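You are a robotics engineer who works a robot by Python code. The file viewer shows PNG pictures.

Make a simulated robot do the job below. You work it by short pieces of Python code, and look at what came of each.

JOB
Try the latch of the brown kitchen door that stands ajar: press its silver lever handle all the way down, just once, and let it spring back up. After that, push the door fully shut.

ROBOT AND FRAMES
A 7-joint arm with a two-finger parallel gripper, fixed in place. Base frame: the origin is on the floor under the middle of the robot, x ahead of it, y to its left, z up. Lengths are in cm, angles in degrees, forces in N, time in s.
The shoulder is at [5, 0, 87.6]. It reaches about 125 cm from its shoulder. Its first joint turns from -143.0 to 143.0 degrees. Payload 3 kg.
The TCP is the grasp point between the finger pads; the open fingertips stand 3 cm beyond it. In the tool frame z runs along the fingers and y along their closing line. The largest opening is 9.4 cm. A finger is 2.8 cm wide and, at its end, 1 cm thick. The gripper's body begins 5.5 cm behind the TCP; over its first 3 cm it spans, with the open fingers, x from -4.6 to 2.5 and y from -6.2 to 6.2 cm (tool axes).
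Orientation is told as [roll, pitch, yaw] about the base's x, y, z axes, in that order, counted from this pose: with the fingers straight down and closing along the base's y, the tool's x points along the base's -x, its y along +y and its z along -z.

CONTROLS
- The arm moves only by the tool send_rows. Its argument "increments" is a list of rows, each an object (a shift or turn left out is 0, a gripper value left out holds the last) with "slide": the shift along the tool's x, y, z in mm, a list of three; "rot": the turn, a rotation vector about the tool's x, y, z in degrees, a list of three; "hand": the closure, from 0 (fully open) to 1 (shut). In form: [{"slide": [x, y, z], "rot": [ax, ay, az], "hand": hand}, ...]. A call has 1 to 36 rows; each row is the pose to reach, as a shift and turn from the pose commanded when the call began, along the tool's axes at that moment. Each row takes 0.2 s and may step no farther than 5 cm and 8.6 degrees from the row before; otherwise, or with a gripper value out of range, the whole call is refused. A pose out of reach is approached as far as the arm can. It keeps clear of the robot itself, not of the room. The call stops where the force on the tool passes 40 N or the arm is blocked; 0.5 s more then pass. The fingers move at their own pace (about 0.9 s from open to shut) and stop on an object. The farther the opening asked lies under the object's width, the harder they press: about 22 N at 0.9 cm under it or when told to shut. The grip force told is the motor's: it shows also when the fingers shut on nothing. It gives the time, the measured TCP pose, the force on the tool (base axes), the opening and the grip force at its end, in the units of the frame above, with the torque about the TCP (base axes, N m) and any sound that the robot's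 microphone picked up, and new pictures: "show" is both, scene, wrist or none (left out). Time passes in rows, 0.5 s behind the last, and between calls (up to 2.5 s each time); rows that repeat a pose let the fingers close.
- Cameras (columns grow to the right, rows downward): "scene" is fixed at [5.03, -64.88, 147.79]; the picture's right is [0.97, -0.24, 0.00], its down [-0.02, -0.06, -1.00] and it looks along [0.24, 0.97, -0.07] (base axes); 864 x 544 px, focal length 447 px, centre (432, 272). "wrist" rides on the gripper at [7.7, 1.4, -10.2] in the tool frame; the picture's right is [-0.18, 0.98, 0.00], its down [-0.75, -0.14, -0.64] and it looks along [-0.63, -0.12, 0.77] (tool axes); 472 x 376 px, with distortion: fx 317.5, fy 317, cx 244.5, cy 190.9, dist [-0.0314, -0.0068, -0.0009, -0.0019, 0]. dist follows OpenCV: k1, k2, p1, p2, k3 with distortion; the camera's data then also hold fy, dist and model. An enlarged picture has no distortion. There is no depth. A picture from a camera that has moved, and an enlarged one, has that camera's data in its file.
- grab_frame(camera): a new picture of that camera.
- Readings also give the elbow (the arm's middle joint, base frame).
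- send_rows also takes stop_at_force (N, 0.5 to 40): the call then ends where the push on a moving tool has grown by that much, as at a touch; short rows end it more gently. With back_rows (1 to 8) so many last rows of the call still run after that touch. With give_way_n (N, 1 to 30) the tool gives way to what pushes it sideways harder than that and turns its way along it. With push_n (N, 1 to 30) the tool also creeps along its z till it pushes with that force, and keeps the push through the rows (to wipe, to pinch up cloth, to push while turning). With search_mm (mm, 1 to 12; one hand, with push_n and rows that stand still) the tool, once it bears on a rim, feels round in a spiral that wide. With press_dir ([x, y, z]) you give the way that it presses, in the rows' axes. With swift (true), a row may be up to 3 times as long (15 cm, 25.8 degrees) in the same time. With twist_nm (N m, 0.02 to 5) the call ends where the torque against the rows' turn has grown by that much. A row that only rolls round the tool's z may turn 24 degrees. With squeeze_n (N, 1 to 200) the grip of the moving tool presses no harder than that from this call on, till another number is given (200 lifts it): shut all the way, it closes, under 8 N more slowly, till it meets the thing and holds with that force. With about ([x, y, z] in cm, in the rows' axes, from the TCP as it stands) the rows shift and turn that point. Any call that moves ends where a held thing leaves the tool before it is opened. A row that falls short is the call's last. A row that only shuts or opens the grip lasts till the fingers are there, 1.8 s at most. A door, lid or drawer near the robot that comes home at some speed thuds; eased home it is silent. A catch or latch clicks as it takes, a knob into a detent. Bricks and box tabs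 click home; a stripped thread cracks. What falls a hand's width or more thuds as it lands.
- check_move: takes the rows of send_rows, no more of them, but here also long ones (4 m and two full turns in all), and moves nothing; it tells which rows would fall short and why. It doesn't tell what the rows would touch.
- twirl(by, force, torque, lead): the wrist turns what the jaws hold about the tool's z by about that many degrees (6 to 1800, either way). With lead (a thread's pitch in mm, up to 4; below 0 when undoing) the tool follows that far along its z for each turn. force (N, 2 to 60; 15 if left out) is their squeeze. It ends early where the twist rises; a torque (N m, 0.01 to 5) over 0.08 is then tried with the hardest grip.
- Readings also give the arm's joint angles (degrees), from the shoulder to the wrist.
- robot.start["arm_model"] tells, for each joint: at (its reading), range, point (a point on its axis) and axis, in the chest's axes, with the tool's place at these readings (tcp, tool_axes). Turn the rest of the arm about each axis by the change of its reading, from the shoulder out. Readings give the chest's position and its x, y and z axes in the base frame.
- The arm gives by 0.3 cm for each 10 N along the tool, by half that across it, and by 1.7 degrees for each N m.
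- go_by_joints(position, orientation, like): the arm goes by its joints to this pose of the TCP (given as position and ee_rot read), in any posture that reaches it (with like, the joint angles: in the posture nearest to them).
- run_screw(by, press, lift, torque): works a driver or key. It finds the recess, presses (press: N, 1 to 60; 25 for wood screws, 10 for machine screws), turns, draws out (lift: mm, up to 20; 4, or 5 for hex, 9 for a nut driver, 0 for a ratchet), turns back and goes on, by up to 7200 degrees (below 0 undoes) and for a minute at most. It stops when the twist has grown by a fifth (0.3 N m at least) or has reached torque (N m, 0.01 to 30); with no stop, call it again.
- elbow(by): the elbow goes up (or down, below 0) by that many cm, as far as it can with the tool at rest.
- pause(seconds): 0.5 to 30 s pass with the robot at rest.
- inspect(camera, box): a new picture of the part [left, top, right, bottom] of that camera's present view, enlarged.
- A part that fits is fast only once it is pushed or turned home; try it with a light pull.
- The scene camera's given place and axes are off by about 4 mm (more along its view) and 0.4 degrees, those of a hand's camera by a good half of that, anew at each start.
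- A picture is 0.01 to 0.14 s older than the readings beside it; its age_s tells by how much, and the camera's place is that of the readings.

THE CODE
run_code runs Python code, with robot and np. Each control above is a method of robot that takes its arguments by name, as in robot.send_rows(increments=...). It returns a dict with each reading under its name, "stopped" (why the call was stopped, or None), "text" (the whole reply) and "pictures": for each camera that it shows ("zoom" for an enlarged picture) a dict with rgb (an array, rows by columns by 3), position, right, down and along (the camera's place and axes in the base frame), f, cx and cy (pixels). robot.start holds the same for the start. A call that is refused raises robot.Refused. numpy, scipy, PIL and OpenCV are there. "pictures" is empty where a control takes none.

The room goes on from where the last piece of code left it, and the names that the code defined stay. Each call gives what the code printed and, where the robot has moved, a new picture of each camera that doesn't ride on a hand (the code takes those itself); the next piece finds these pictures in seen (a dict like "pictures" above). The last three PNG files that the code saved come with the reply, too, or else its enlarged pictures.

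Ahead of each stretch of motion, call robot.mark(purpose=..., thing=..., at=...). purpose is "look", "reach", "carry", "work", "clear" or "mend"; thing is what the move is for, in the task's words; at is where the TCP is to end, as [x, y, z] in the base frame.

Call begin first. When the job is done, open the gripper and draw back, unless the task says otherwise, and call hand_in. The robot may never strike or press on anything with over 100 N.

Request:
begin()

```text
The code runs in /workdir/runs/start0.
clock: 0.0
position: [53.34, 13.25, 124.28]
ee_rot: [0.0, 0.0, 0.1]
ft_force: [0.2, 0.2, 0.1]
torque: [0.01, 0.02, 0.01]
opening: 9.42
grasp_force: 0.0
joint angles: [-14.6, 3.5, -0.5, 18.2, 1.0, 32.1, 14.9]
elbow: [27.36, 6.75, 152.78]
chest position: [0.03, -0.04, 96.0]
chest axes: [[1.0, 0.0004, -0.0001], [-0.0004, 1.0, 0.0], [0.0001, 0.0, 1.0]]
at 0 s; pictures: scene
```

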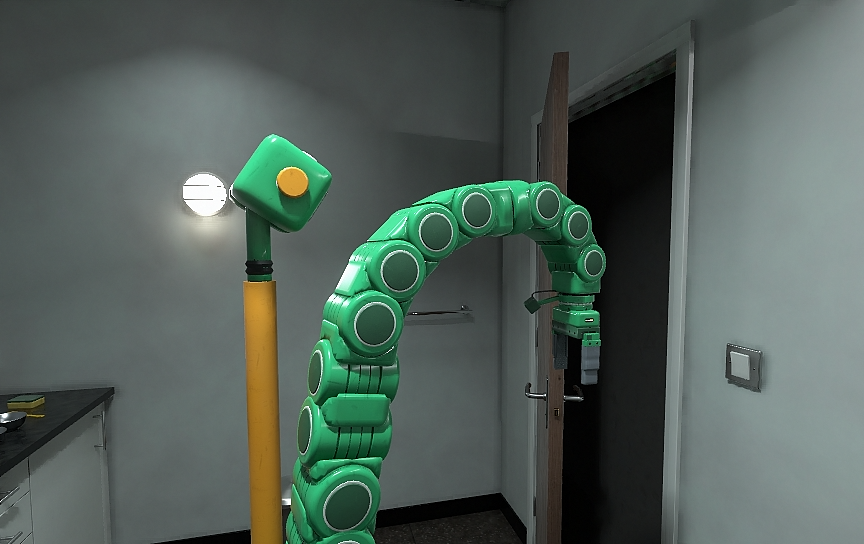

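```python
import json
from PIL import Image
s=robot.start
for k,v in s.items():
    if k!='pictures': print(k, v)
print({k:{a:b for a,b in v.items() if a!='rgb'} for k,v in s['pictures'].items()})
z=robot.inspect(camera='scene',box=[500,350,620,440])
Image.fromarray(z['pictures']['zoom']['rgb']).save('z1.png'); z1=z['pictures']['zoom']
print({a:b for a,b in z1.items() if a!='rgb'}, z1['rgb'].shape)
w=robot.grab_frame(camera='wrist'); w0=w['pictures']['wrist']
Image.fromarray(w0['rgb']).save('w0.png')
print({a:b for a,b in w0.items() if a!='rgb'})
z=robot.inspect(camera='scene',box=[480,0,780,220]); z2=z['pictures']['zoom']
Image.fromarray(z2['rgb']).save('z2.png')
```

```text
stopped None
text clock: 0.0
position: [53.34, 13.25, 124.28]
ee_rot: [0.0, 0.0, 0.1]
ft_force: [0.2, 0.2, 0.1]
torque: [0.01, 0.02, 0.01]
opening: 9.42
grasp_force: 0.0
joint angles: [-14.6, 3.5, -0.5, 18.2, 1.0, 32.1, 14.9]
elbow: [27.36, 6.75, 152.78]
chest position: [0.03, -0.04, 96.0]
chest axes: [[1.0, 0.0004, -0.0001], [-0.0004, 1.0, 0.0], [0.0001, 0.0, 1.0]]
clock 0.0
position [53.34, 13.25, 124.28]
ee_rot [0.0, 0.0, 0.1]
ft_force [0.2, 0.2, 0.1]
torque [0.01, 0.02, 0.01]
opening 9.42
grasp_force 0.0
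joint angles [-14.6, 3.5, -0.5, 18.2, 1.0, 32.1, 14.9]
elbow [27.36, 6.75, 152.78]
chest position [0.03, -0.04, 96.0]
chest axes [[1.0, 0.0004, -0.0001], [-0.0004, 1.0, 0.0], [0.0001, 0.0, 1.0]]
arm_model {'at': [-14.58, 3.53, -0.52, 18.25, 1.04, 32.13, 14.87], 'range': [[-141.0, 141.0], [-24.0, 37.0], [-36.0, 36.0], [-17.0, 37.0], [-164.0, 164.0], [-39.0, 39.0], [-172.0, 172.0]], 'point': [[4.99, 0.0, -8.48], [6.46, 0.38, 16.31], [9.35, 1.21, 32.39], [27.49, 6.44, 56.59], [35.35, 8.53, 57.5], [53.32, 13.31, 47.8], [53.32, 13.31, 41.8]], 'axis': [[0.0001, 0.0, -1.0], [-0.7554, 2.9033, 0.0001], [1.9026, 0.495, -0.3676], [-1.0201, 3.8671, -0.0718], [0.9603, 0.2554, 0.1119], [-0.7711, 2.8992, 0.0004], [0.0003, 0.0002, -1.0]], 'slides': [False, False, False, False, False, False, False], 'tcp': [53.32, 13.31, 28.3], 'tool_axes': [[-1.0, -0.0003, -0.0003], [-0.0003, 1.0, 0.0002], [0.0003, 0.0002, -1.0]]}
{'scene': {'position': array([  5.03, -64.88, 147.79]), 'right': array([ 0.9703, -0.2417,  0.    ]), 'down': array([-0.0158, -0.0635, -0.9979]), 'along': array([ 0.2412,  0.9683, -0.0655]), 'f': 447.3, 'cx': 432.0, 'cy': 272.0, 'age_s': 0.095}, 'wrist': {'position': array([ 45.56,  14.75, 134.54]), 'right': array([0.184 , 0.9829, 0.0024]), 'down': array([ 0.7537, -0.1426,  0.6416]), 'along': array([ 0.631 , -0.1162, -0.767 ]), 'f': 317.5, 'cx': 244.5, 'cy': 190.9, 'fy': 317.0, 'dist': array([-0.0314, -0.0068, -0.0009, -0.0019,  0.    ]), 'model': 'radial', 'age_s': 0.107}}
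{'position': array([  5.03, -64.88, 147.79]), 'right': array([ 0.9703, -0.2417,  0.    ]), 'down': array([-0.0158, -0.0635, -0.9979]), 'along': array([ 0.2412,  0.9683, -0.0655]), 'f': 2703.7, 'cx': -341.7, 'cy': -471.5, 'age_s': 0.095} (544, 864, 3)
{'position': array([ 45.56,  14.75, 134.54]), 'right': array([0.184 , 0.9829, 0.0024]), 'down': array([ 0.7537, -0.1426,  0.6416]), 'along': array([ 0.631 , -0.1162, -0.767 ]), 'f': 317.5, 'cx': 244.5, 'cy': 190.9, 'fy': 317.0, 'dist': array([-0.0314, -0.0068, -0.0009, -0.0019,  0.    ]), 'model': 'radial', 'age_s': 0.107}
at 0 s; pictures: z1.png, w0.png, z2.png
```

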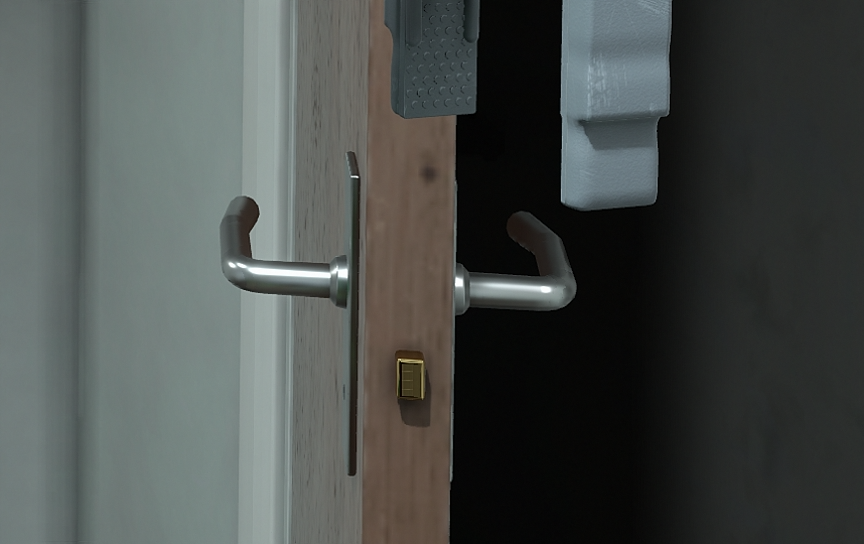

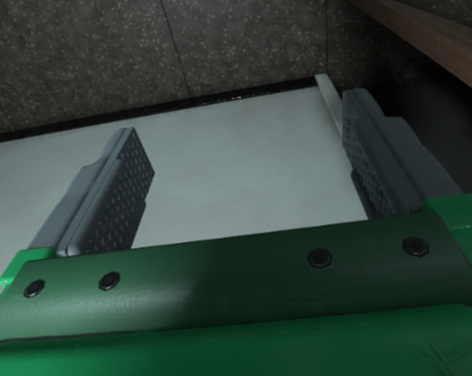

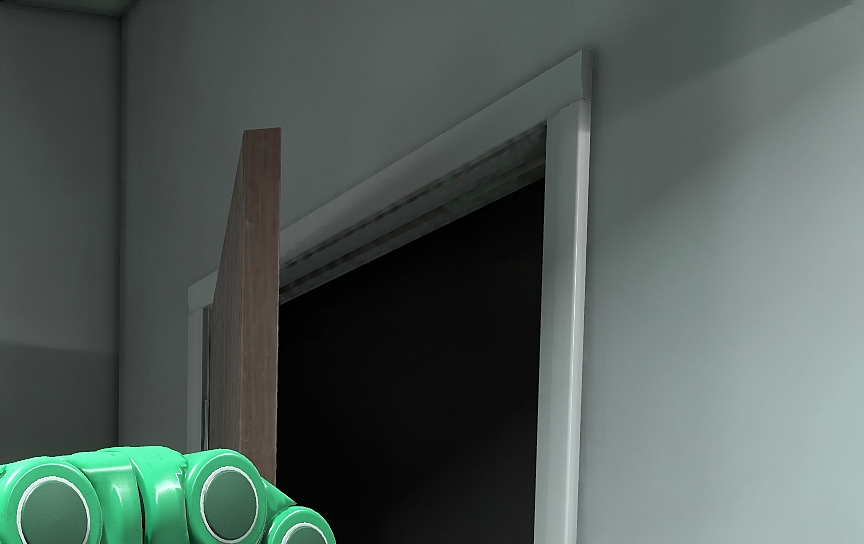

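```python
import cv2
sc=s['pictures']['scene']
def ray(c,u,v):
    if 'dist' in c:
        K=np.array([[c['f'],0,c['cx']],[0,c['fy'],c['cy']],[0,0,1]])
        x,y=cv2.undistortPoints(np.array([[[u,v]]],float),K,np.array(c['dist'],float))[0,0]
    else:
        x=(u-c['cx'])/c['f']; y=(v-c['cy'])/c.get('fy',c['f'])
    d=np.array(c['right'])*x+np.array(c['down'])*y+np.array(c['along'])
    return np.array(c['position'],float), d/np.linalg.norm(d)
def hit(c,u,v,ax,val):
    o,d=ray(c,u,v); return o+d*(val-o[ax])/d[ax]
def proj(c,p):
    q=np.array(p,float)-c['position']; 
    x,y,zz=q@c['right'],q@c['down'],q@c['along']
    if 'dist' in c:
        K=np.array([[c['f'],0,c['cx']],[0,c['fy'],c['cy']],[0,0,1]])
        return cv2.projectPoints(np.array([[x,y,zz]]),np.zeros(3),np.zeros(3),K,np.array(c['dist'],float))[0][0,0]
    return np.array([c['cx']+c['f']*x/zz,c['cy']+c.get('fy',c['f'])*y/zz])
np.set_printoptions(precision=2,suppress=True)
for uv in [(0,133),(150,103),(313,75),(326,73),(350,0),(472,85),(472,25)]:
    print(uv,hit(w0,*uv,2,0))
z=robot.inspect(camera='wrist',box=[292,0,472,140]); z3=z['pictures']['zoom']
def sv(c,n,g=1.0):
    Image.fromarray((255*(c['rgb']/255.)**g).astype(np.uint8)).save(n)
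sv(z3,'z3.png',0.6)
print({a:b for a,b in z3.items() if a!='rgb'}, z3['rgb'].shape)
z=robot.inspect(camera='scene',box=[440,380,700,544]); z4=z['pictures']['zoom']
sv(z4,'z4.png',0.6)
Image.fromarray((255*(sc['rgb']/255.)**0.6).astype(np.uint8)).resize((1728,1088),Image.LANCZOS).save('sc.png')
```

```text
(0, 133) [  98.07 -115.66    0.  ]
(150, 103) [ 97.66 -37.84   0.  ]
(313, 75) [98.42 34.87  0.  ]
(326, 73) [98.55 40.37  0.  ]
(350, 0) [72.48 50.08  0.  ]
(472, 85) [115.03 104.48   0.  ]
(472, 25) [89.15 98.35  0.  ]
{'position': array([ 45.56,  14.75, 134.54]), 'right': array([0.18, 0.98, 0.  ]), 'down': array([ 0.75, -0.14,  0.64]), 'along': array([ 0.63, -0.12, -0.77]), 'f': 791.4, 'cx': -118.7, 'cy': 498.8, 'age_s': 0.107} (376, 472, 3)
at 0 s; pictures: z3.png, z4.png, sc.png
```

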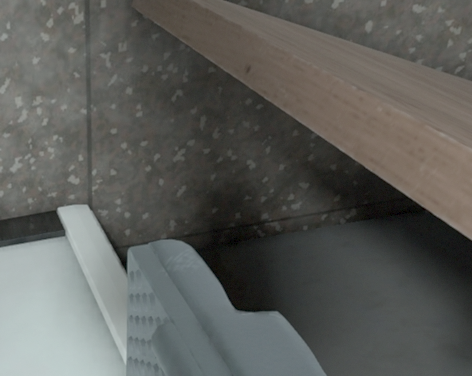

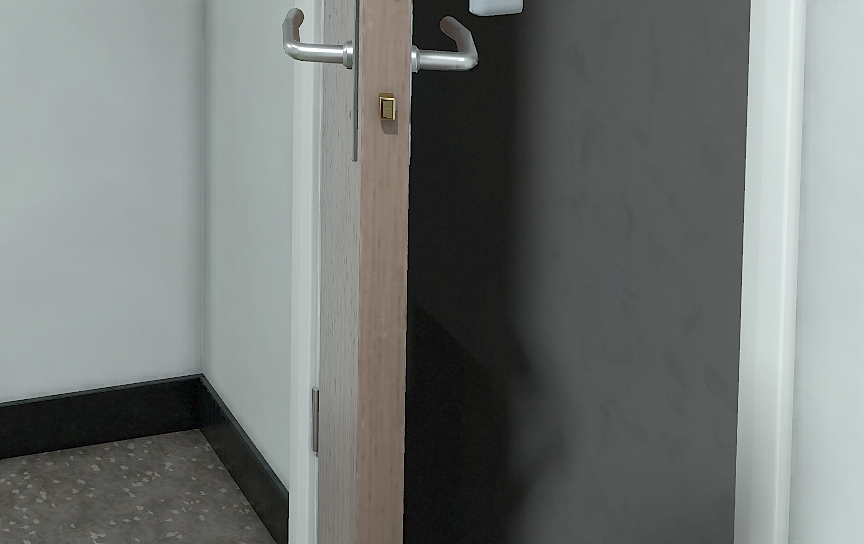

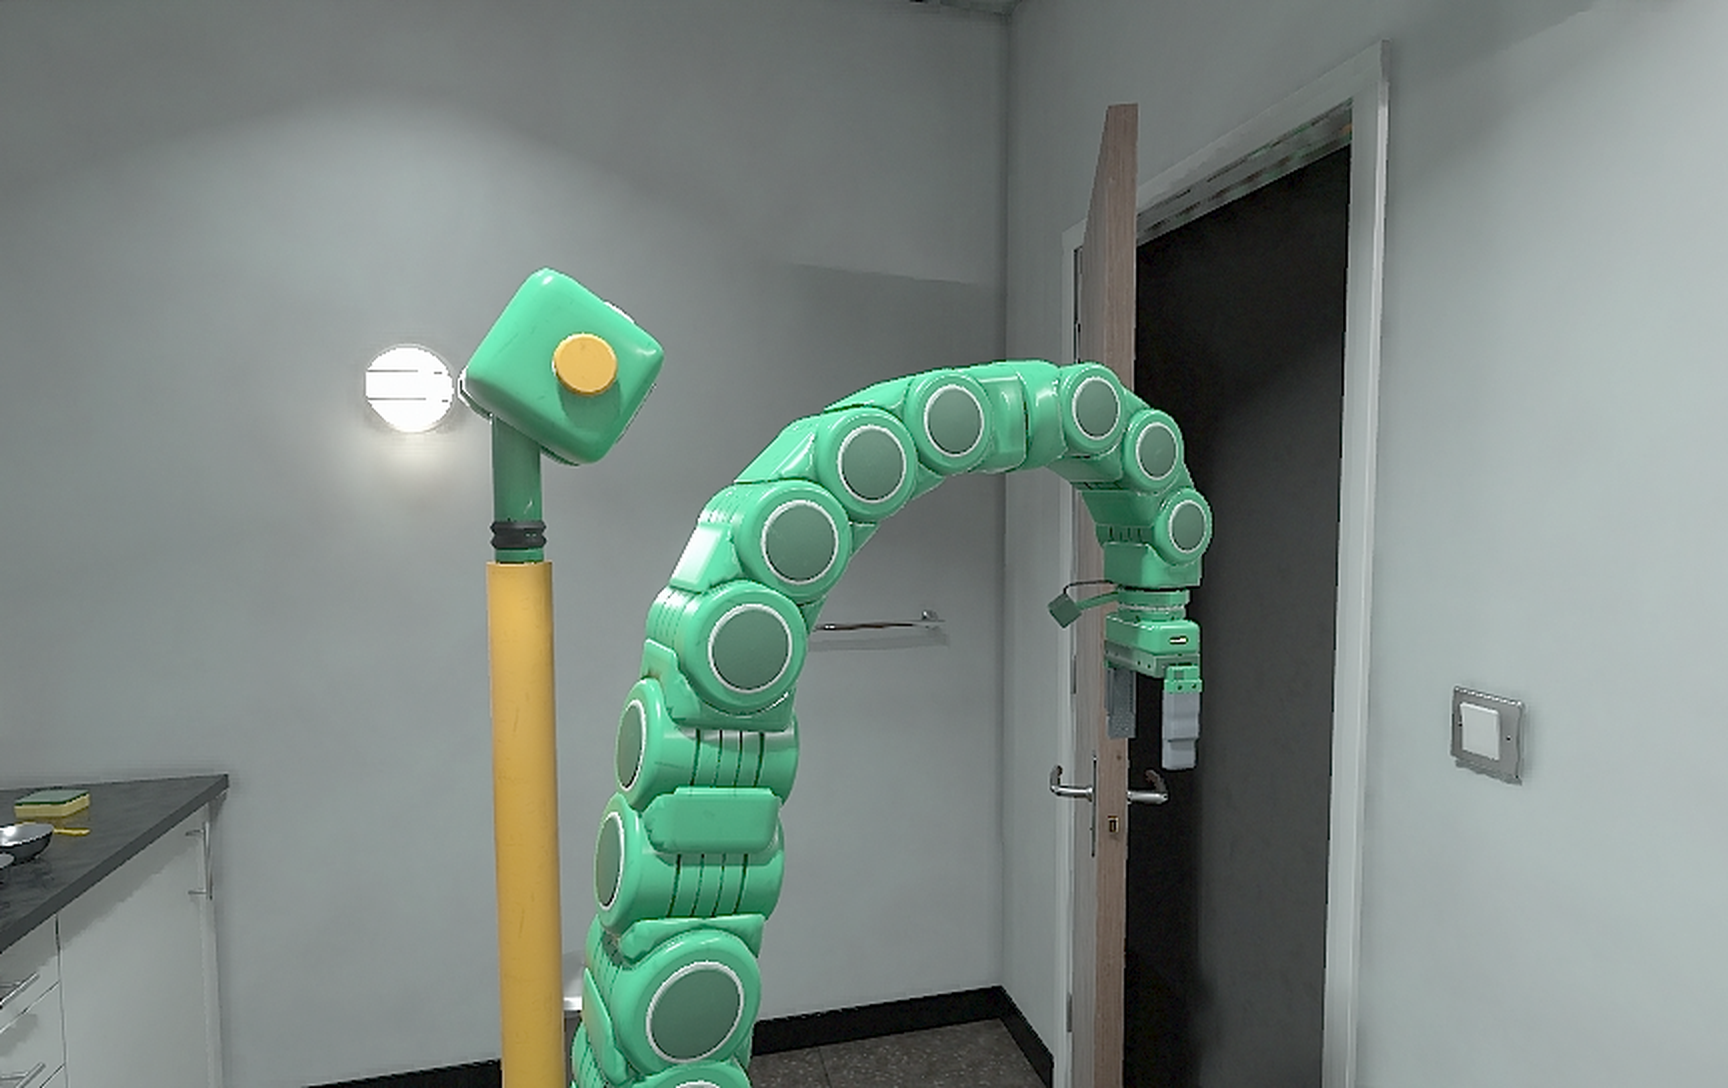

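```python
def x2d(r1,r2):
    A=np.array([r1[1][:2],-r2[1][:2]]).T
    t=np.linalg.solve(A,(r2[0]-r1[0])[:2]); return r1[0]+t[0]*r1[1], r2[0]+t[1]*r2[1]
print('back corner',x2d(ray(z1,453,400),ray(z3,472,257)),x2d(ray(z1,453,400),ray(z3,134,8)))
print('front corner',x2d(ray(z1,363,400),ray(z3,472,135)),x2d(ray(z1,363,400),ray(z3,300,50)))
print('floor',hit(z3,134,8,2,0.8), hit(z3,58,208,2,0),hit(z3,88,205,2,0))
print('corner room', hit(z4,200,430,2,0), hit(z4,276,540,2,0))
for X in (97,98.5,100):
    print(X,'hinge',hit(z4,316,390,0,X),hit(z4,316,455,0,X),hit(z2,206,400,0,X),'door top at hinge',hit(z2,212,304,0,X),'jamb',hit(z2,547,120,0,X),hit(z2,582,52,0,X))
```

```text
back corner (array([70.84, 45.81, 98.91]), array([70.84, 45.81, 89.37])) (array([74.57, 52.07, 96.15]), array([ 74.57,  52.07, -17.34]))
front corner (array([78.6 , 68.24, 89.54]), array([78.6 , 68.24, 51.52])) (array([77.21, 65.73, 90.64]), array([77.21, 65.73, 15.72]))
floor [71.1  47.62  0.8 ] [98.6  35.65  0.  ] [99.03 40.66  0.  ]
corner room [ 99.44 157.9    0.  ] [ 99.72 129.51   0.  ]
97 hinge [ 97.   112.44  33.28] [ 97.   112.15  24.29] [ 97.   113.98 182.63] door top at hinge [ 97.   112.32 198.64] jamb [ 97.    37.53 198.89] [ 97.    33.1  203.85]
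98.5 hinge [ 98.5  115.33  31.41] [ 98.5  115.03  22.28] [ 98.5 116.9 183.2] door top at hinge [ 98.5  115.21 199.47] jamb [ 98.5   39.2  199.72] [ 98.5   34.7  204.76]
100 hinge [100.   118.22  29.54] [100.   117.92  20.26] [100.   119.81 183.76] door top at hinge [100.  118.1 200.3] jamb [100.    40.87 200.55] [100.    36.3  205.67]
at 0 s; pictures: none, as the robot has not moved
```

```python
for H in (199,200,200.8):
    a=hit(z2,244,130,2,H); b=hit(z2,281,127,2,H); print(H,a,b,np.linalg.norm(a-b))
for Y in (53,55,57,59):
    print(Y,'rose',hit(z1,347,281,1,Y),'elbow',hit(z1,236,273,1,Y+2.4),'tip', hit(z1,236,222,1,Y+12.4),hit(z1,246,207,1,Y+14.4))
z=robot.inspect(camera='scene',box=[515,370,595,420]); z5=z['pictures']['zoom']; sv(z5,'z5.png',0.8)
z=robot.inspect(camera='wrist',box=[322,0,402,64]); z6=z['pictures']['zoom']; sv(z6,'z6.png',0.5)
```

```text
199 [ 67.05  47.87 199.  ] [ 70.56  46.2  199.  ] 3.88191524680922
200 [ 68.26  50.07 200.  ] [ 71.84  48.37 200.  ] 3.957719098533662
200.8 [ 69.23  51.83 200.8 ] [ 72.86  50.11 200.8 ] 4.018362179913214
53 rose [ 69.2   53.   102.28] elbow [ 64.45  55.4  102.27] tip [ 69.34  65.4  101.28] [ 70.91  67.4  101.35]
55 rose [ 70.29  55.   101.51] elbow [ 65.43  57.4  101.51] tip [ 70.33  67.4  100.56] [ 71.91  69.4  100.64]
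57 rose [ 71.38  57.   100.74] elbow [ 66.42  59.4  100.76] tip [71.32 69.4  99.85] [72.9  71.4  99.94]
59 rose [72.46 59.   99.96] elbow [ 67.41  61.4  100.  ] tip [72.31 71.4  99.13] [73.9  73.4  99.24]
at 0 s; pictures: z5.png, z6.png
```

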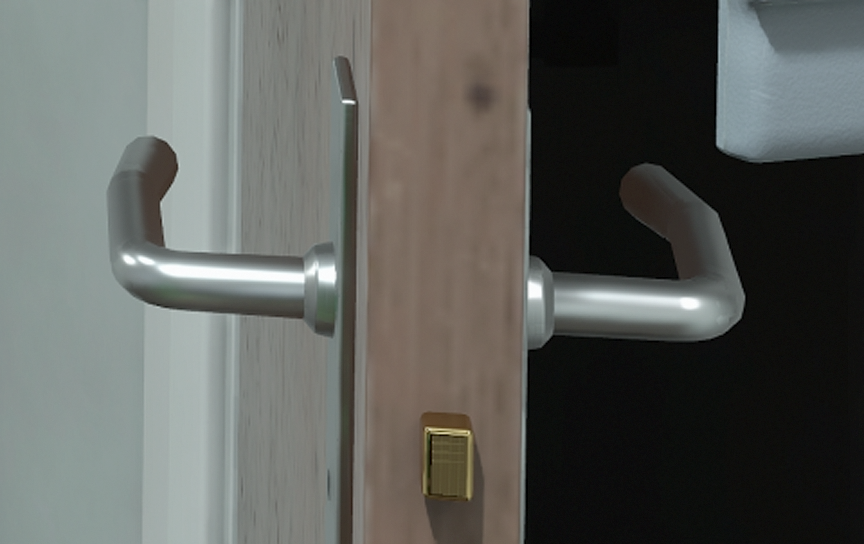

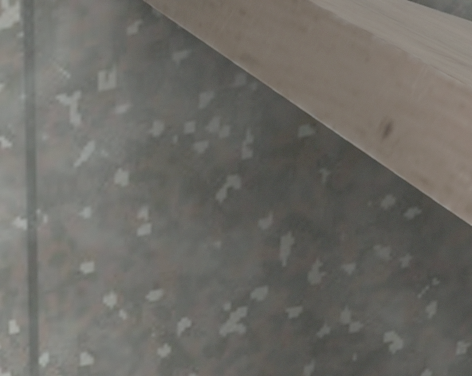

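```python
from scipy.spatial.transform import Rotation as Rot, Slerp
R0=np.diag([-1.,1,-1])
def RR(r,p,y): return Rot.from_euler('xyz',[r,p,y],degrees=True).as_matrix()@R0
def pose(r): return np.array(r['position'],float), RR(*r['ee_rot'])
def rows(base,poses,hands=None):
    p0,Rb=base; out=[]
    for i,(p,R) in enumerate(poses):
        d={'slide':[float(x) for x in Rb.T@(np.array(p)-p0)*10],'rot':[float(x) for x in Rot.from_matrix(Rb.T@R).as_rotvec(degrees=True)]}
        if hands is not None: d['hand']=float(hands[i])
        out.append(d)
    return out
def steps(base,poses):
    P=[base]+list(poses)
    return max(np.linalg.norm(np.array(a[0])-b[0]) for a,b in zip(P,P[1:])), max(np.degrees(Rot.from_matrix(a[1].T@b[1]).magnitude()) for a,b in zip(P,P[1:]))
cur=pose(s)
n=np.array([0.909,-0.417,0]); t=np.array([0.417,0.909,0])
Rp=RR(0,-90,-24.6)
Rq=Rot.from_rotvec(-n*np.radians(45)).as_matrix()
print(Rq@t)
plan=[([48,56,112],RR(0,-50,-10)),([60,69,107],RR(0,-85,-24)),([69,65.5,105],Rp),([67.8,63,96],Rq@Rp),([69,65.5,108],Rp),([83,58,108],RR(0,-90,-10)),([98,56,108],RR(0,-90,0))]
print(robot.check_move(increments=rows(cur,plan))['text'])
```

```text
[ 0.29  0.64 -0.71]
would fall short: row 7 (row 7: the arm can't take that pose from this posture; short by 3.0 cm and 2.0 degrees; no clear posture reaches the last pose from here; it does with the tool turned by [0.0, 11.0, 11.0] degrees about the base axes)
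at 0 s; pictures: scene
```

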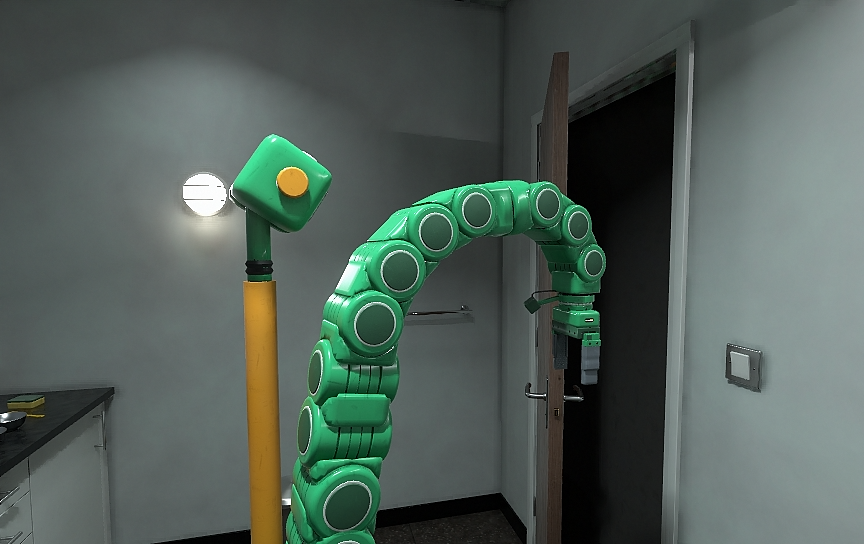

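```python
for e in [([99,54,110],RR(0,-78,12)),([99,52,112],RR(0,-78,12)),([100,52,110],RR(0,-72,15)),([99,50,112],RR(0,-80,5)),([99,55,108],RR(0,-70,10)),([101,55,108],RR(0,-70,15))]:
    print(e[0],robot.check_move(increments=rows(cur,plan[:-1]+[e]))['text'])
```

```text
[99, 54, 110] every row is in reach
[99, 52, 112] every row is in reach
[100, 52, 110] every row is in reach
[99, 50, 112] every row is in reach
[99, 55, 108] would fall short: row 7 (row 7: the arm can't take that pose from this posture; short by 2.6 cm and 4.0 degrees; no clear posture reaches the last pose from here; it does with the tool turned by [5.0, 1.0, 14.0] degrees about the base axes)
[101, 55, 108] would fall short: row 7 (row 7: the arm can't take that pose from this posture; short by 3.9 cm and 7.0 degrees; no clear posture reaches the last pose from here; it does with the tool turned by [6.0, -9.0, 10.0] degrees about the base axes)
at 0 s; pictures: scene
```

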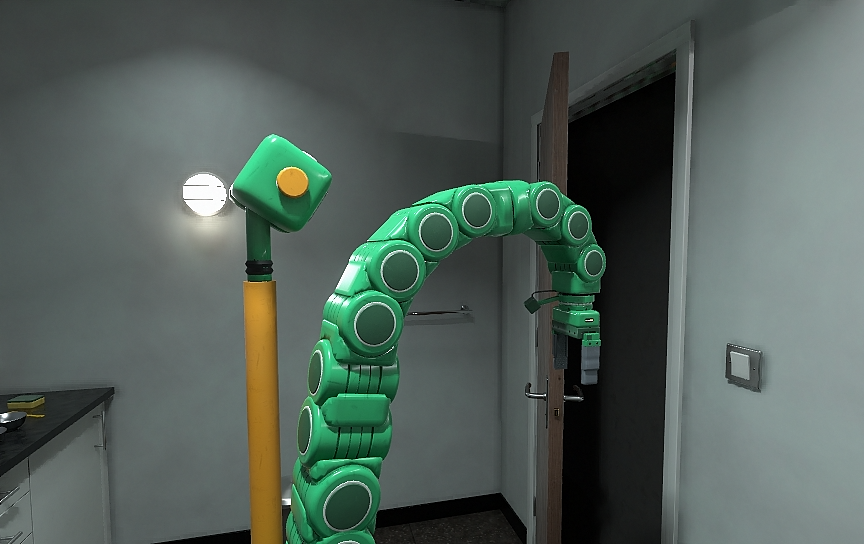

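```python
pc,Rc=cur
camT={k:Rc.T@w0[k] for k in ('right','down','along')}; camP=Rc.T@(w0['position']-pc)
def wcam(p,R):
    c=dict(w0); c['position']=np.array(p)+R@camP
    for k in camT: c[k]=R@camT[k]
    return c
pts={'rose':[70.3,55.3,101.4],'elbow':[65.4,57.4,101.5],'tip':[70.3,67.4,101.3],'edge':[68.3,50,101]}
for W in [([54,60,110],RR(0,-58,-15)),([56,64,109],RR(0,-65,-18)),([56,63,110],RR(0,-68,-18))]:
    c=wcam(*W); print(W[0],{k:proj(c,v) for k,v in pts.items()},'ftip',proj(c,np.array(W[0])+W[1]@[1.4,0,3]))
```

```text
[54, 60, 110] {'rose': array([243.15,  65.72]), 'elbow': array([246.28,  47.83]), 'tip': array([387.13,  27.3 ]), 'edge': array([180.73,  71.5 ])} ftip [237.08 114.12]
[56, 64, 109] {'rose': array([199.08,  57.63]), 'elbow': array([189.81,  47.09]), 'tip': array([344.36,  18.42]), 'edge': array([134.9 ,  65.13])} ftip [237.08 114.12]
[56, 63, 110] {'rose': array([203.75,  30.87]), 'elbow': array([195.97,  17.74]), 'tip': array([358.56, -12.94]), 'edge': array([136.38,  39.21])} ftip [237.08 114.12]
at 0 s; pictures: none, as the robot has not moved
```

```python
def ease(u): return u*u*(3-2*u)
def line(a,b,N,e=ease):
    sl=Slerp([0,1],Rot.from_matrix([a[1],b[1]]))
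    return [(np.array(a[0])+(np.array(b[0])-a[0])*e(i/N), sl(e(i/N)).as_matrix()) for i in range(1,N+1)]
W1=(np.array([55.,63,108.5]),RR(0,-58,-16))
P=line(cur,W1,18); print(steps(cur,P))
rw=rows(cur,P,[min(1,(i+1)/10) for i in range(18)])
ck=robot.check_move(increments=rw)['text']; print(ck)
if 'every row' in ck:
    robot.mark(purpose='reach',thing='silver lever handle',at=[55,63,108.5])
    r=robot.send_rows(increments=rw,show='wrist'); print(r['text']); cmd=W1
    w1=r['pictures']['wrist']
    Image.fromarray(w1['rgb']).resize((1416,1128),Image.LANCZOS).save('w1.png')
```

```text
(np.float64(4.333677600575677), np.float64(4.979880122238428))
every row is in reach
clock: 4.0
position: [54.97, 63.17, 108.71]
ee_rot: [0.5, -57.7, -16.7]
ft_force: [-0.2, -0.1, 0.9]
torque: [0.01, 0.0, 0.02]
opening: 0.01
grasp_force: 17.2
joint angles: [-24.9, 18.8, -29.4, 4.4, -29.5, 31.8, 92.3]
elbow: [25.0, 43.84, 125.17]
joints allow a turn about the tool's z of: [90.0, -270.0]
chest position: [0.03, -0.03, 96.0]
chest axes: [[1.0, 0.0004, -0.0001], [-0.0004, 1.0, -0.0001], [0.0001, 0.0001, 1.0]]
at 4 s; pictures: scene, w1.png
```

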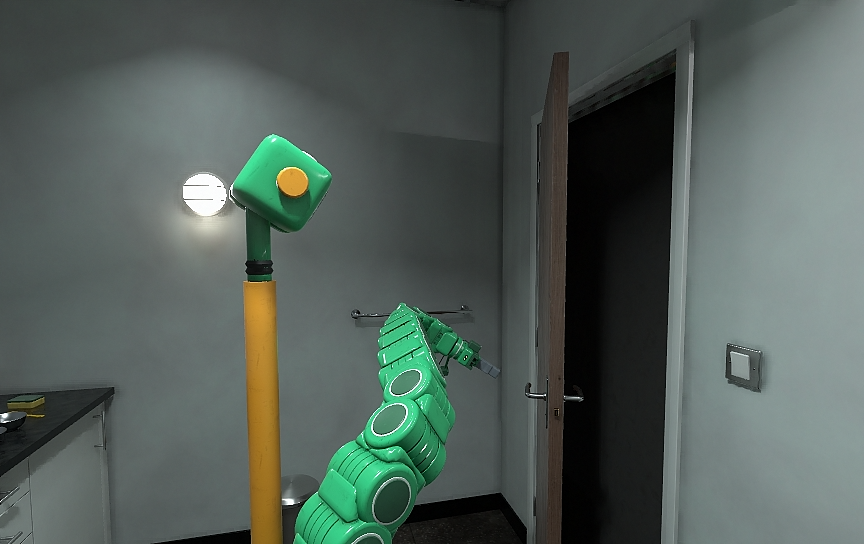

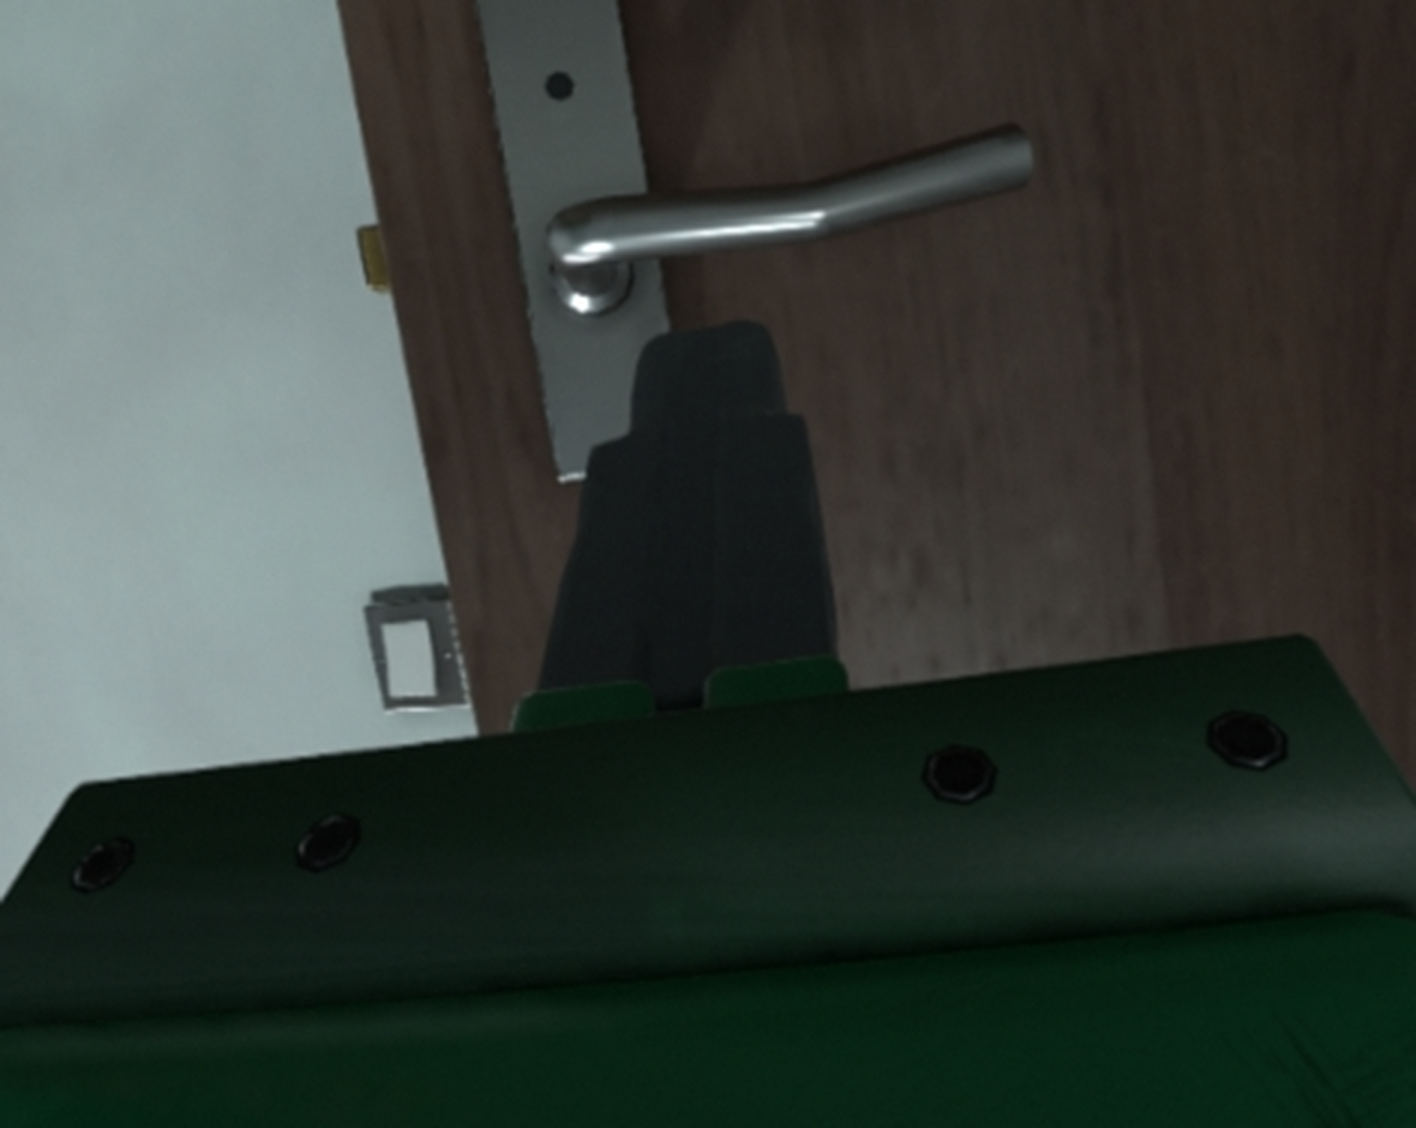

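```python
def tri(*rs):
    A=np.zeros((3,3)); b=np.zeros(3)
    for o,d in rs:
        M=np.eye(3)-np.outer(d,d); A+=M; b+=M@o
    p=np.linalg.solve(A,b)
    return p,[round(float(np.linalg.norm(np.cross(p-o,d))),2) for o,d in rs]
def w3(c,u,v): return ray(c,(u+.5)/3-.5,(v+.5)/3-.5)
M={'rose':((592,275),(335,290)),'elbow':((580,235),(138,275)),'kink':((820,208),(133,195)),'tip':((1015,155),(152,162)),'plate top near':((560,482),(347,100)),'latch':((362,258),(426,462))}
T={}
for k,(a,b) in M.items():
    p,e=tri(w3(w1,*a),ray(z5,*b)); T[k]=p; print(k,p,e,' n,t:',round(p@n,2),round(p@t,2))
for uv in [(338,0),(478,735)]:
    print('edge',x2d(w3(w1,*uv),ray(z5,369,300)))
print('switch',tri(w3(w1,408,658),ray(sc,739.5,365)))
z=robot.inspect(camera='scene',box=[465,345,595,427]); z7=z['pictures']['zoom']; sv(z7,'z7.png',0.8)
pm,Rm=pose(r)
for q in ([1.4,-1,3],[-1.4,-1,3],[0,0,0]): print(q,proj(z7,pm+Rm@q),proj(w1,pm+Rm@q)*3+1)
z=robot.inspect(camera='wrist',box=[160,0,360,160]); z8=z['pictures']['zoom']; Image.fromarray((255*(z8['rgb']/255.)**0.7).astype(np.uint8)).resize((1416,1128),Image.LANCZOS).save('z8.png'); print(z['text'])
```

```text
rose [ 69.63  53.79 101.78] [0.14, 0.14]  n,t: 40.86 77.93
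elbow [ 64.89  56.22 101.81] [0.11, 0.11]  n,t: 35.54 78.16
kink [ 67.43  61.74 102.09] [0.13, 0.13]  n,t: 35.55 84.24
tip [ 70.33  66.39 101.35] [0.16, 0.16]  n,t: 36.25 89.67
plate top near [ 68.84  51.81 107.8 ] [0.11, 0.11]  n,t: 40.97 75.8
latch [68.27 46.4  99.77] [0.2, 0.2]  n,t: 42.71 70.65
edge (array([67.48, 47.97, 92.33]), array([ 67.48,  47.97, 103.82]))
edge (array([ 67.4 ,  47.84, 115.36]), array([ 67.4 ,  47.84, 103.87]))
switch (array([ 98.69,  16.69, 119.2 ]), [0.34, 0.34])
[1.4, -1, 3] [196.76 225.28] [651.17 345.74]
[-1.4, -1, 3] [229.69 175.57] [690.74 494.47]
[0, 0, 0] [156.75 159.7 ] [732.97 527.8 ]
2.30 times; it has an f, cx and cy of its own
at 4 s; pictures: z7.png, z8.png
```

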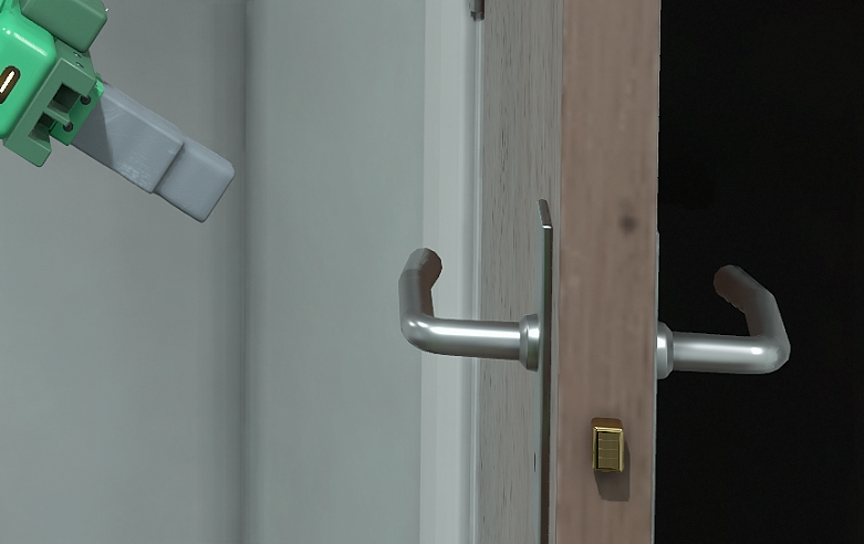

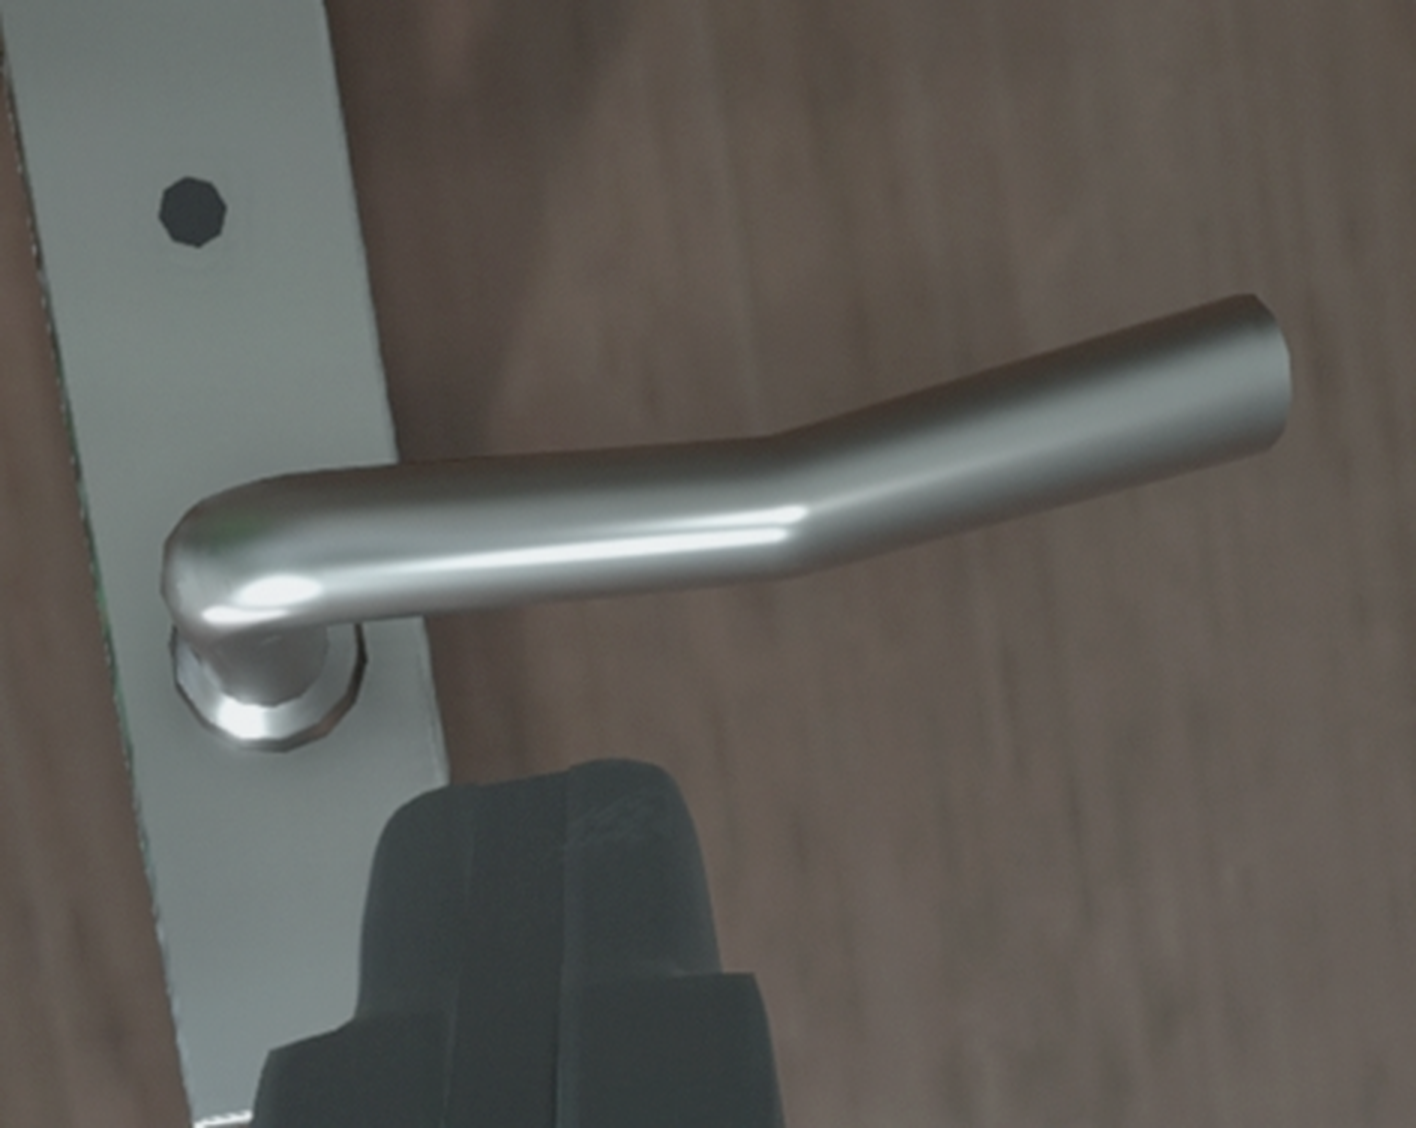

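```python
n=np.array([np.cos(np.radians(24.6)),-np.sin(np.radians(24.6)),0]); t=np.array([-n[1],n[0],0]); ez=np.array([0,0,1.])
def D(nn,tt,zz): return n*nn+t*tt+ez*zz
t0,z0=78.0,101.7
def tcp_at(th,a=7.9,b=0.85):
    th=np.radians(th)
    return D(35.7,t0+a*np.cos(th)+b*np.sin(th)+1.2,z0-a*np.sin(th)+b*np.cos(th)+1.4)
pre=(tcp_at(0)+ez*1.3,Rp)
P=line(cmd,pre,8); print(steps(cmd,P),pre[0])
arc=[(tcp_at(a),Rp) for a in range(0,66,5)]
ck=robot.check_move(increments=rows(cmd,P+arc))['text']; print(ck)
if 'every row' in ck:
    robot.mark(purpose='reach',thing='silver lever handle',at=[float(x) for x in pre[0]])
    r=robot.send_rows(increments=rows(cmd,P),show='wrist'); print(r['text']); cmd=pre
    w2=r['pictures']['wrist']
    def svw(c,nm): Image.fromarray((255*(c['rgb']/255.)**0.7).astype(np.uint8)).resize((1416,1128),Image.LANCZOS).save(nm)
    svw(w2,'w2.png')
    z=robot.inspect(camera='scene',box=[475,360,605,442]); z9=z['pictures']['zoom']; sv(z9,'z9.png',0.8)
```

```text
(np.float64(2.599765853695236), np.float64(6.078108661183344)) [ 68.72  64.33 105.25]
every row is in reach
clock: 6.0
position: [68.86, 64.31, 105.4]
ee_rot: [-117.5, -89.8, 92.8]
ft_force: [0.4, 0.1, 0.0]
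torque: [-0.01, -0.05, 0.03]
opening: 0.01
grasp_force: 17.8
joint angles: [-43.7, 29.5, -14.9, 1.4, -88.8, 32.7, 94.1]
elbow: [32.48, 51.4, 107.51]
joints allow a turn about the tool's z of: [100.0, -270.0]
chest position: [0.03, -0.03, 96.0]
chest axes: [[1.0, 0.0004, -0.0001], [-0.0004, 1.0, -0.0001], [0.0001, 0.0001, 1.0]]
at 6 s; pictures: scene, w2.png, z9.png
```

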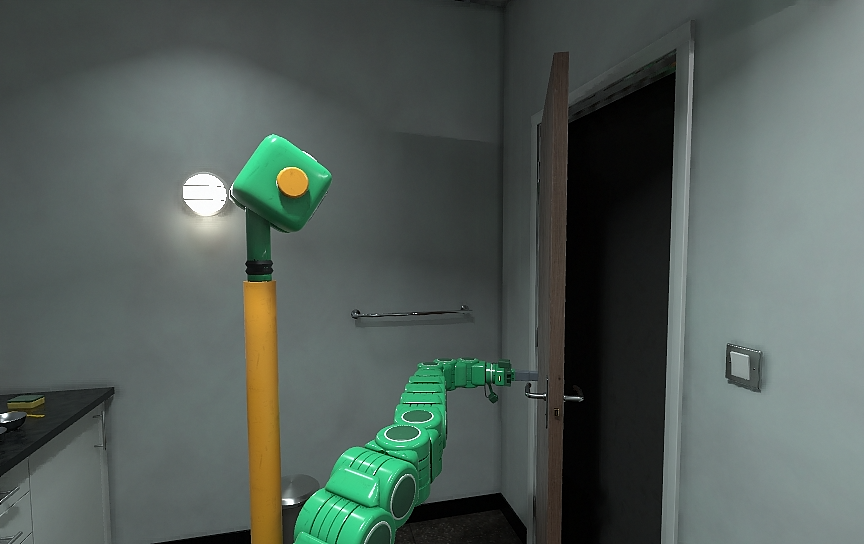

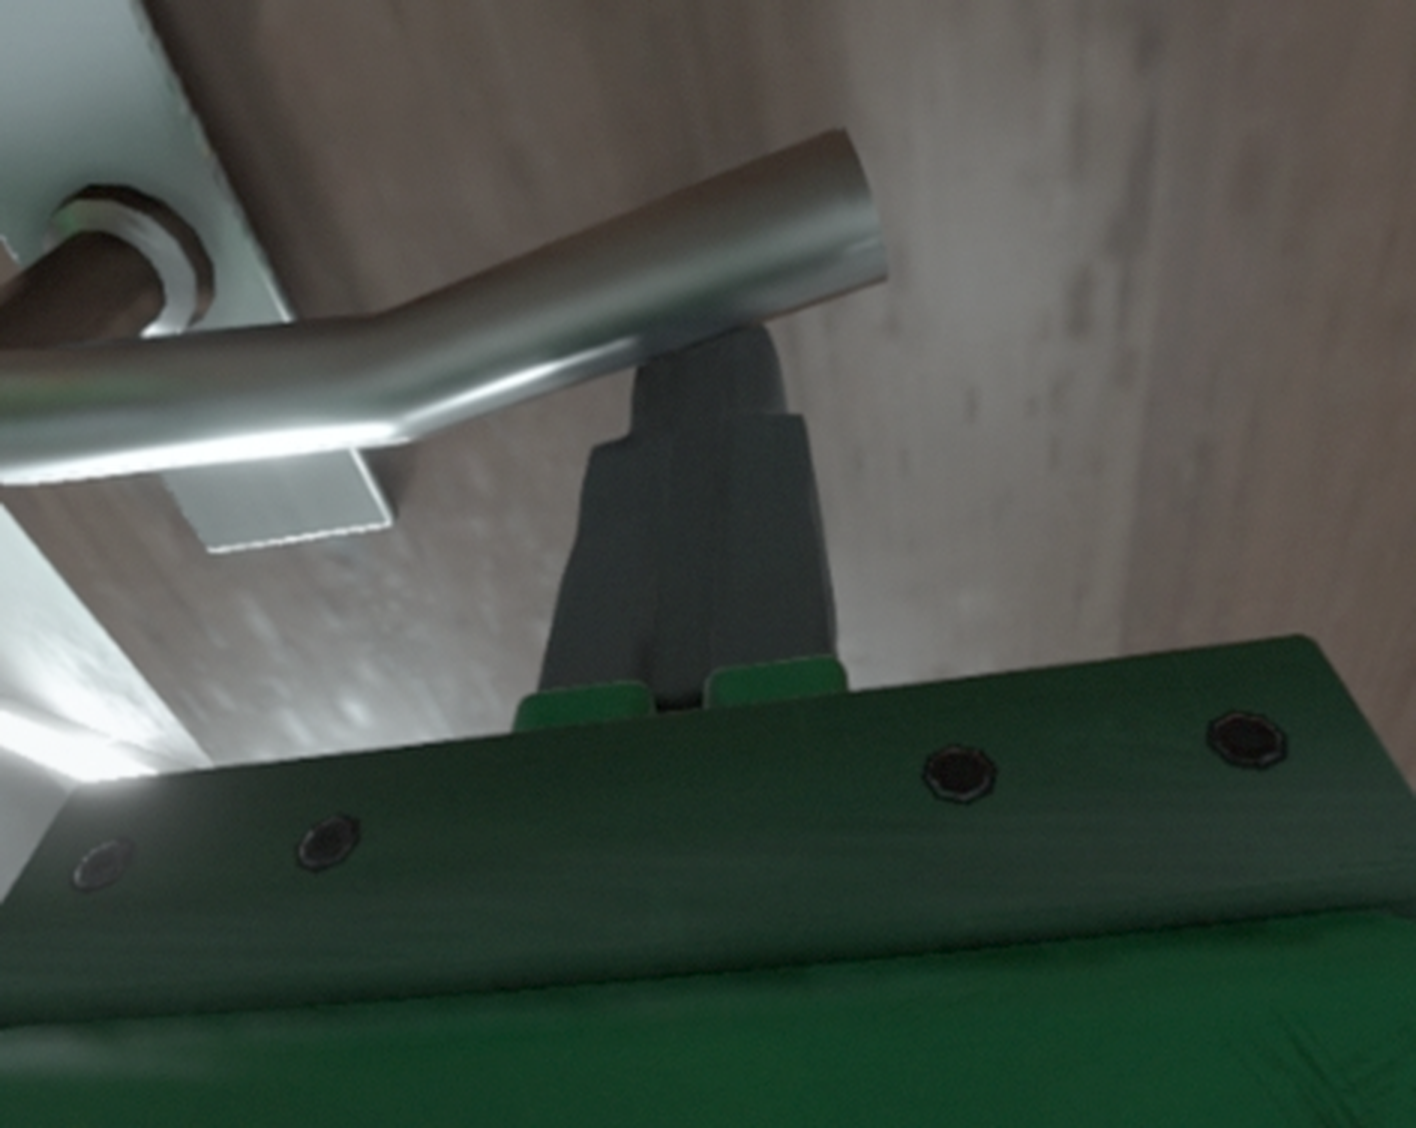

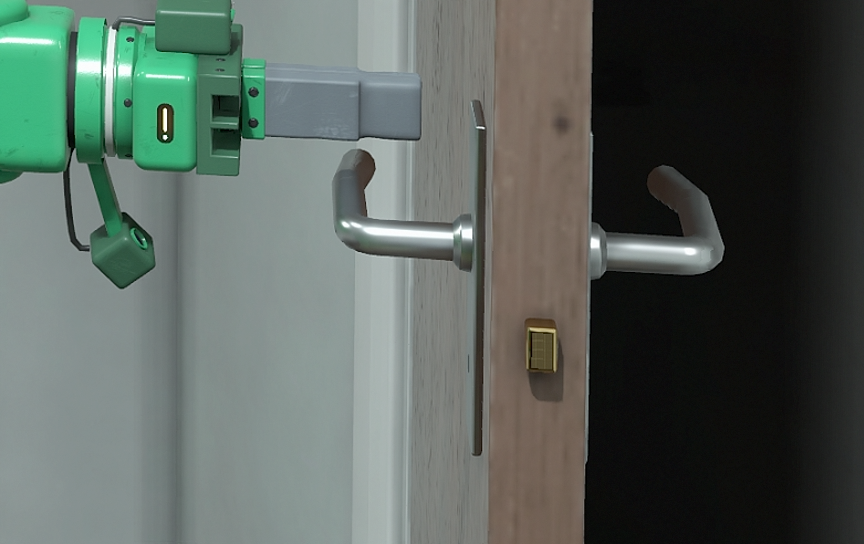

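```python
robot.mark(purpose='work',thing='silver lever handle',at=[float(x) for x in tcp_at(42)])
P=[(tcp_at(0)+ez*h,Rp) for h in (0.9,0.45,0)]+[(tcp_at(a),Rp) for a in range(3,25,3)]
r=robot.send_rows(increments=rows(cmd,P),stop_at_force=28,show='wrist'); print(r['text'])
if not r['stopped']: cmd=P[-1]
print(P[-1][0], 'F n,t,z',np.array(r['ft_force'])@n,np.array(r['ft_force'])@t)
w4=r['pictures']['wrist']; svw(w4,'w4.png')
z=robot.inspect(camera='scene',box=[475,360,605,442]); z10=z['pictures']['zoom']; sv(z10,'z10.png',0.8)
```

```text
clock: 8.6
position: [68.58, 64.2, 100.81]
ee_rot: [-114.9, -89.6, 90.2]
ft_force: [0.2, 1.6, 3.9]
torque: [-0.02, 0.05, 0.01]
opening: 0.01
grasp_force: 17.3
joint angles: [-42.0, 30.8, -16.1, 1.3, -90.3, 33.0, 96.9]
elbow: [32.54, 51.76, 104.21]
joints allow a turn about the tool's z of: [90.0, -270.0]
chest position: [0.02, -0.03, 96.0]
chest axes: [[1.0, 0.0004, 0.0], [-0.0004, 1.0, -0.0001], [0.0, 0.0001, 1.0]]
[ 68.58  64.03 100.66] F n,t,z -0.48420204580722825 1.53803393292739
at 9 s; pictures: scene, w4.png, z10.png
```

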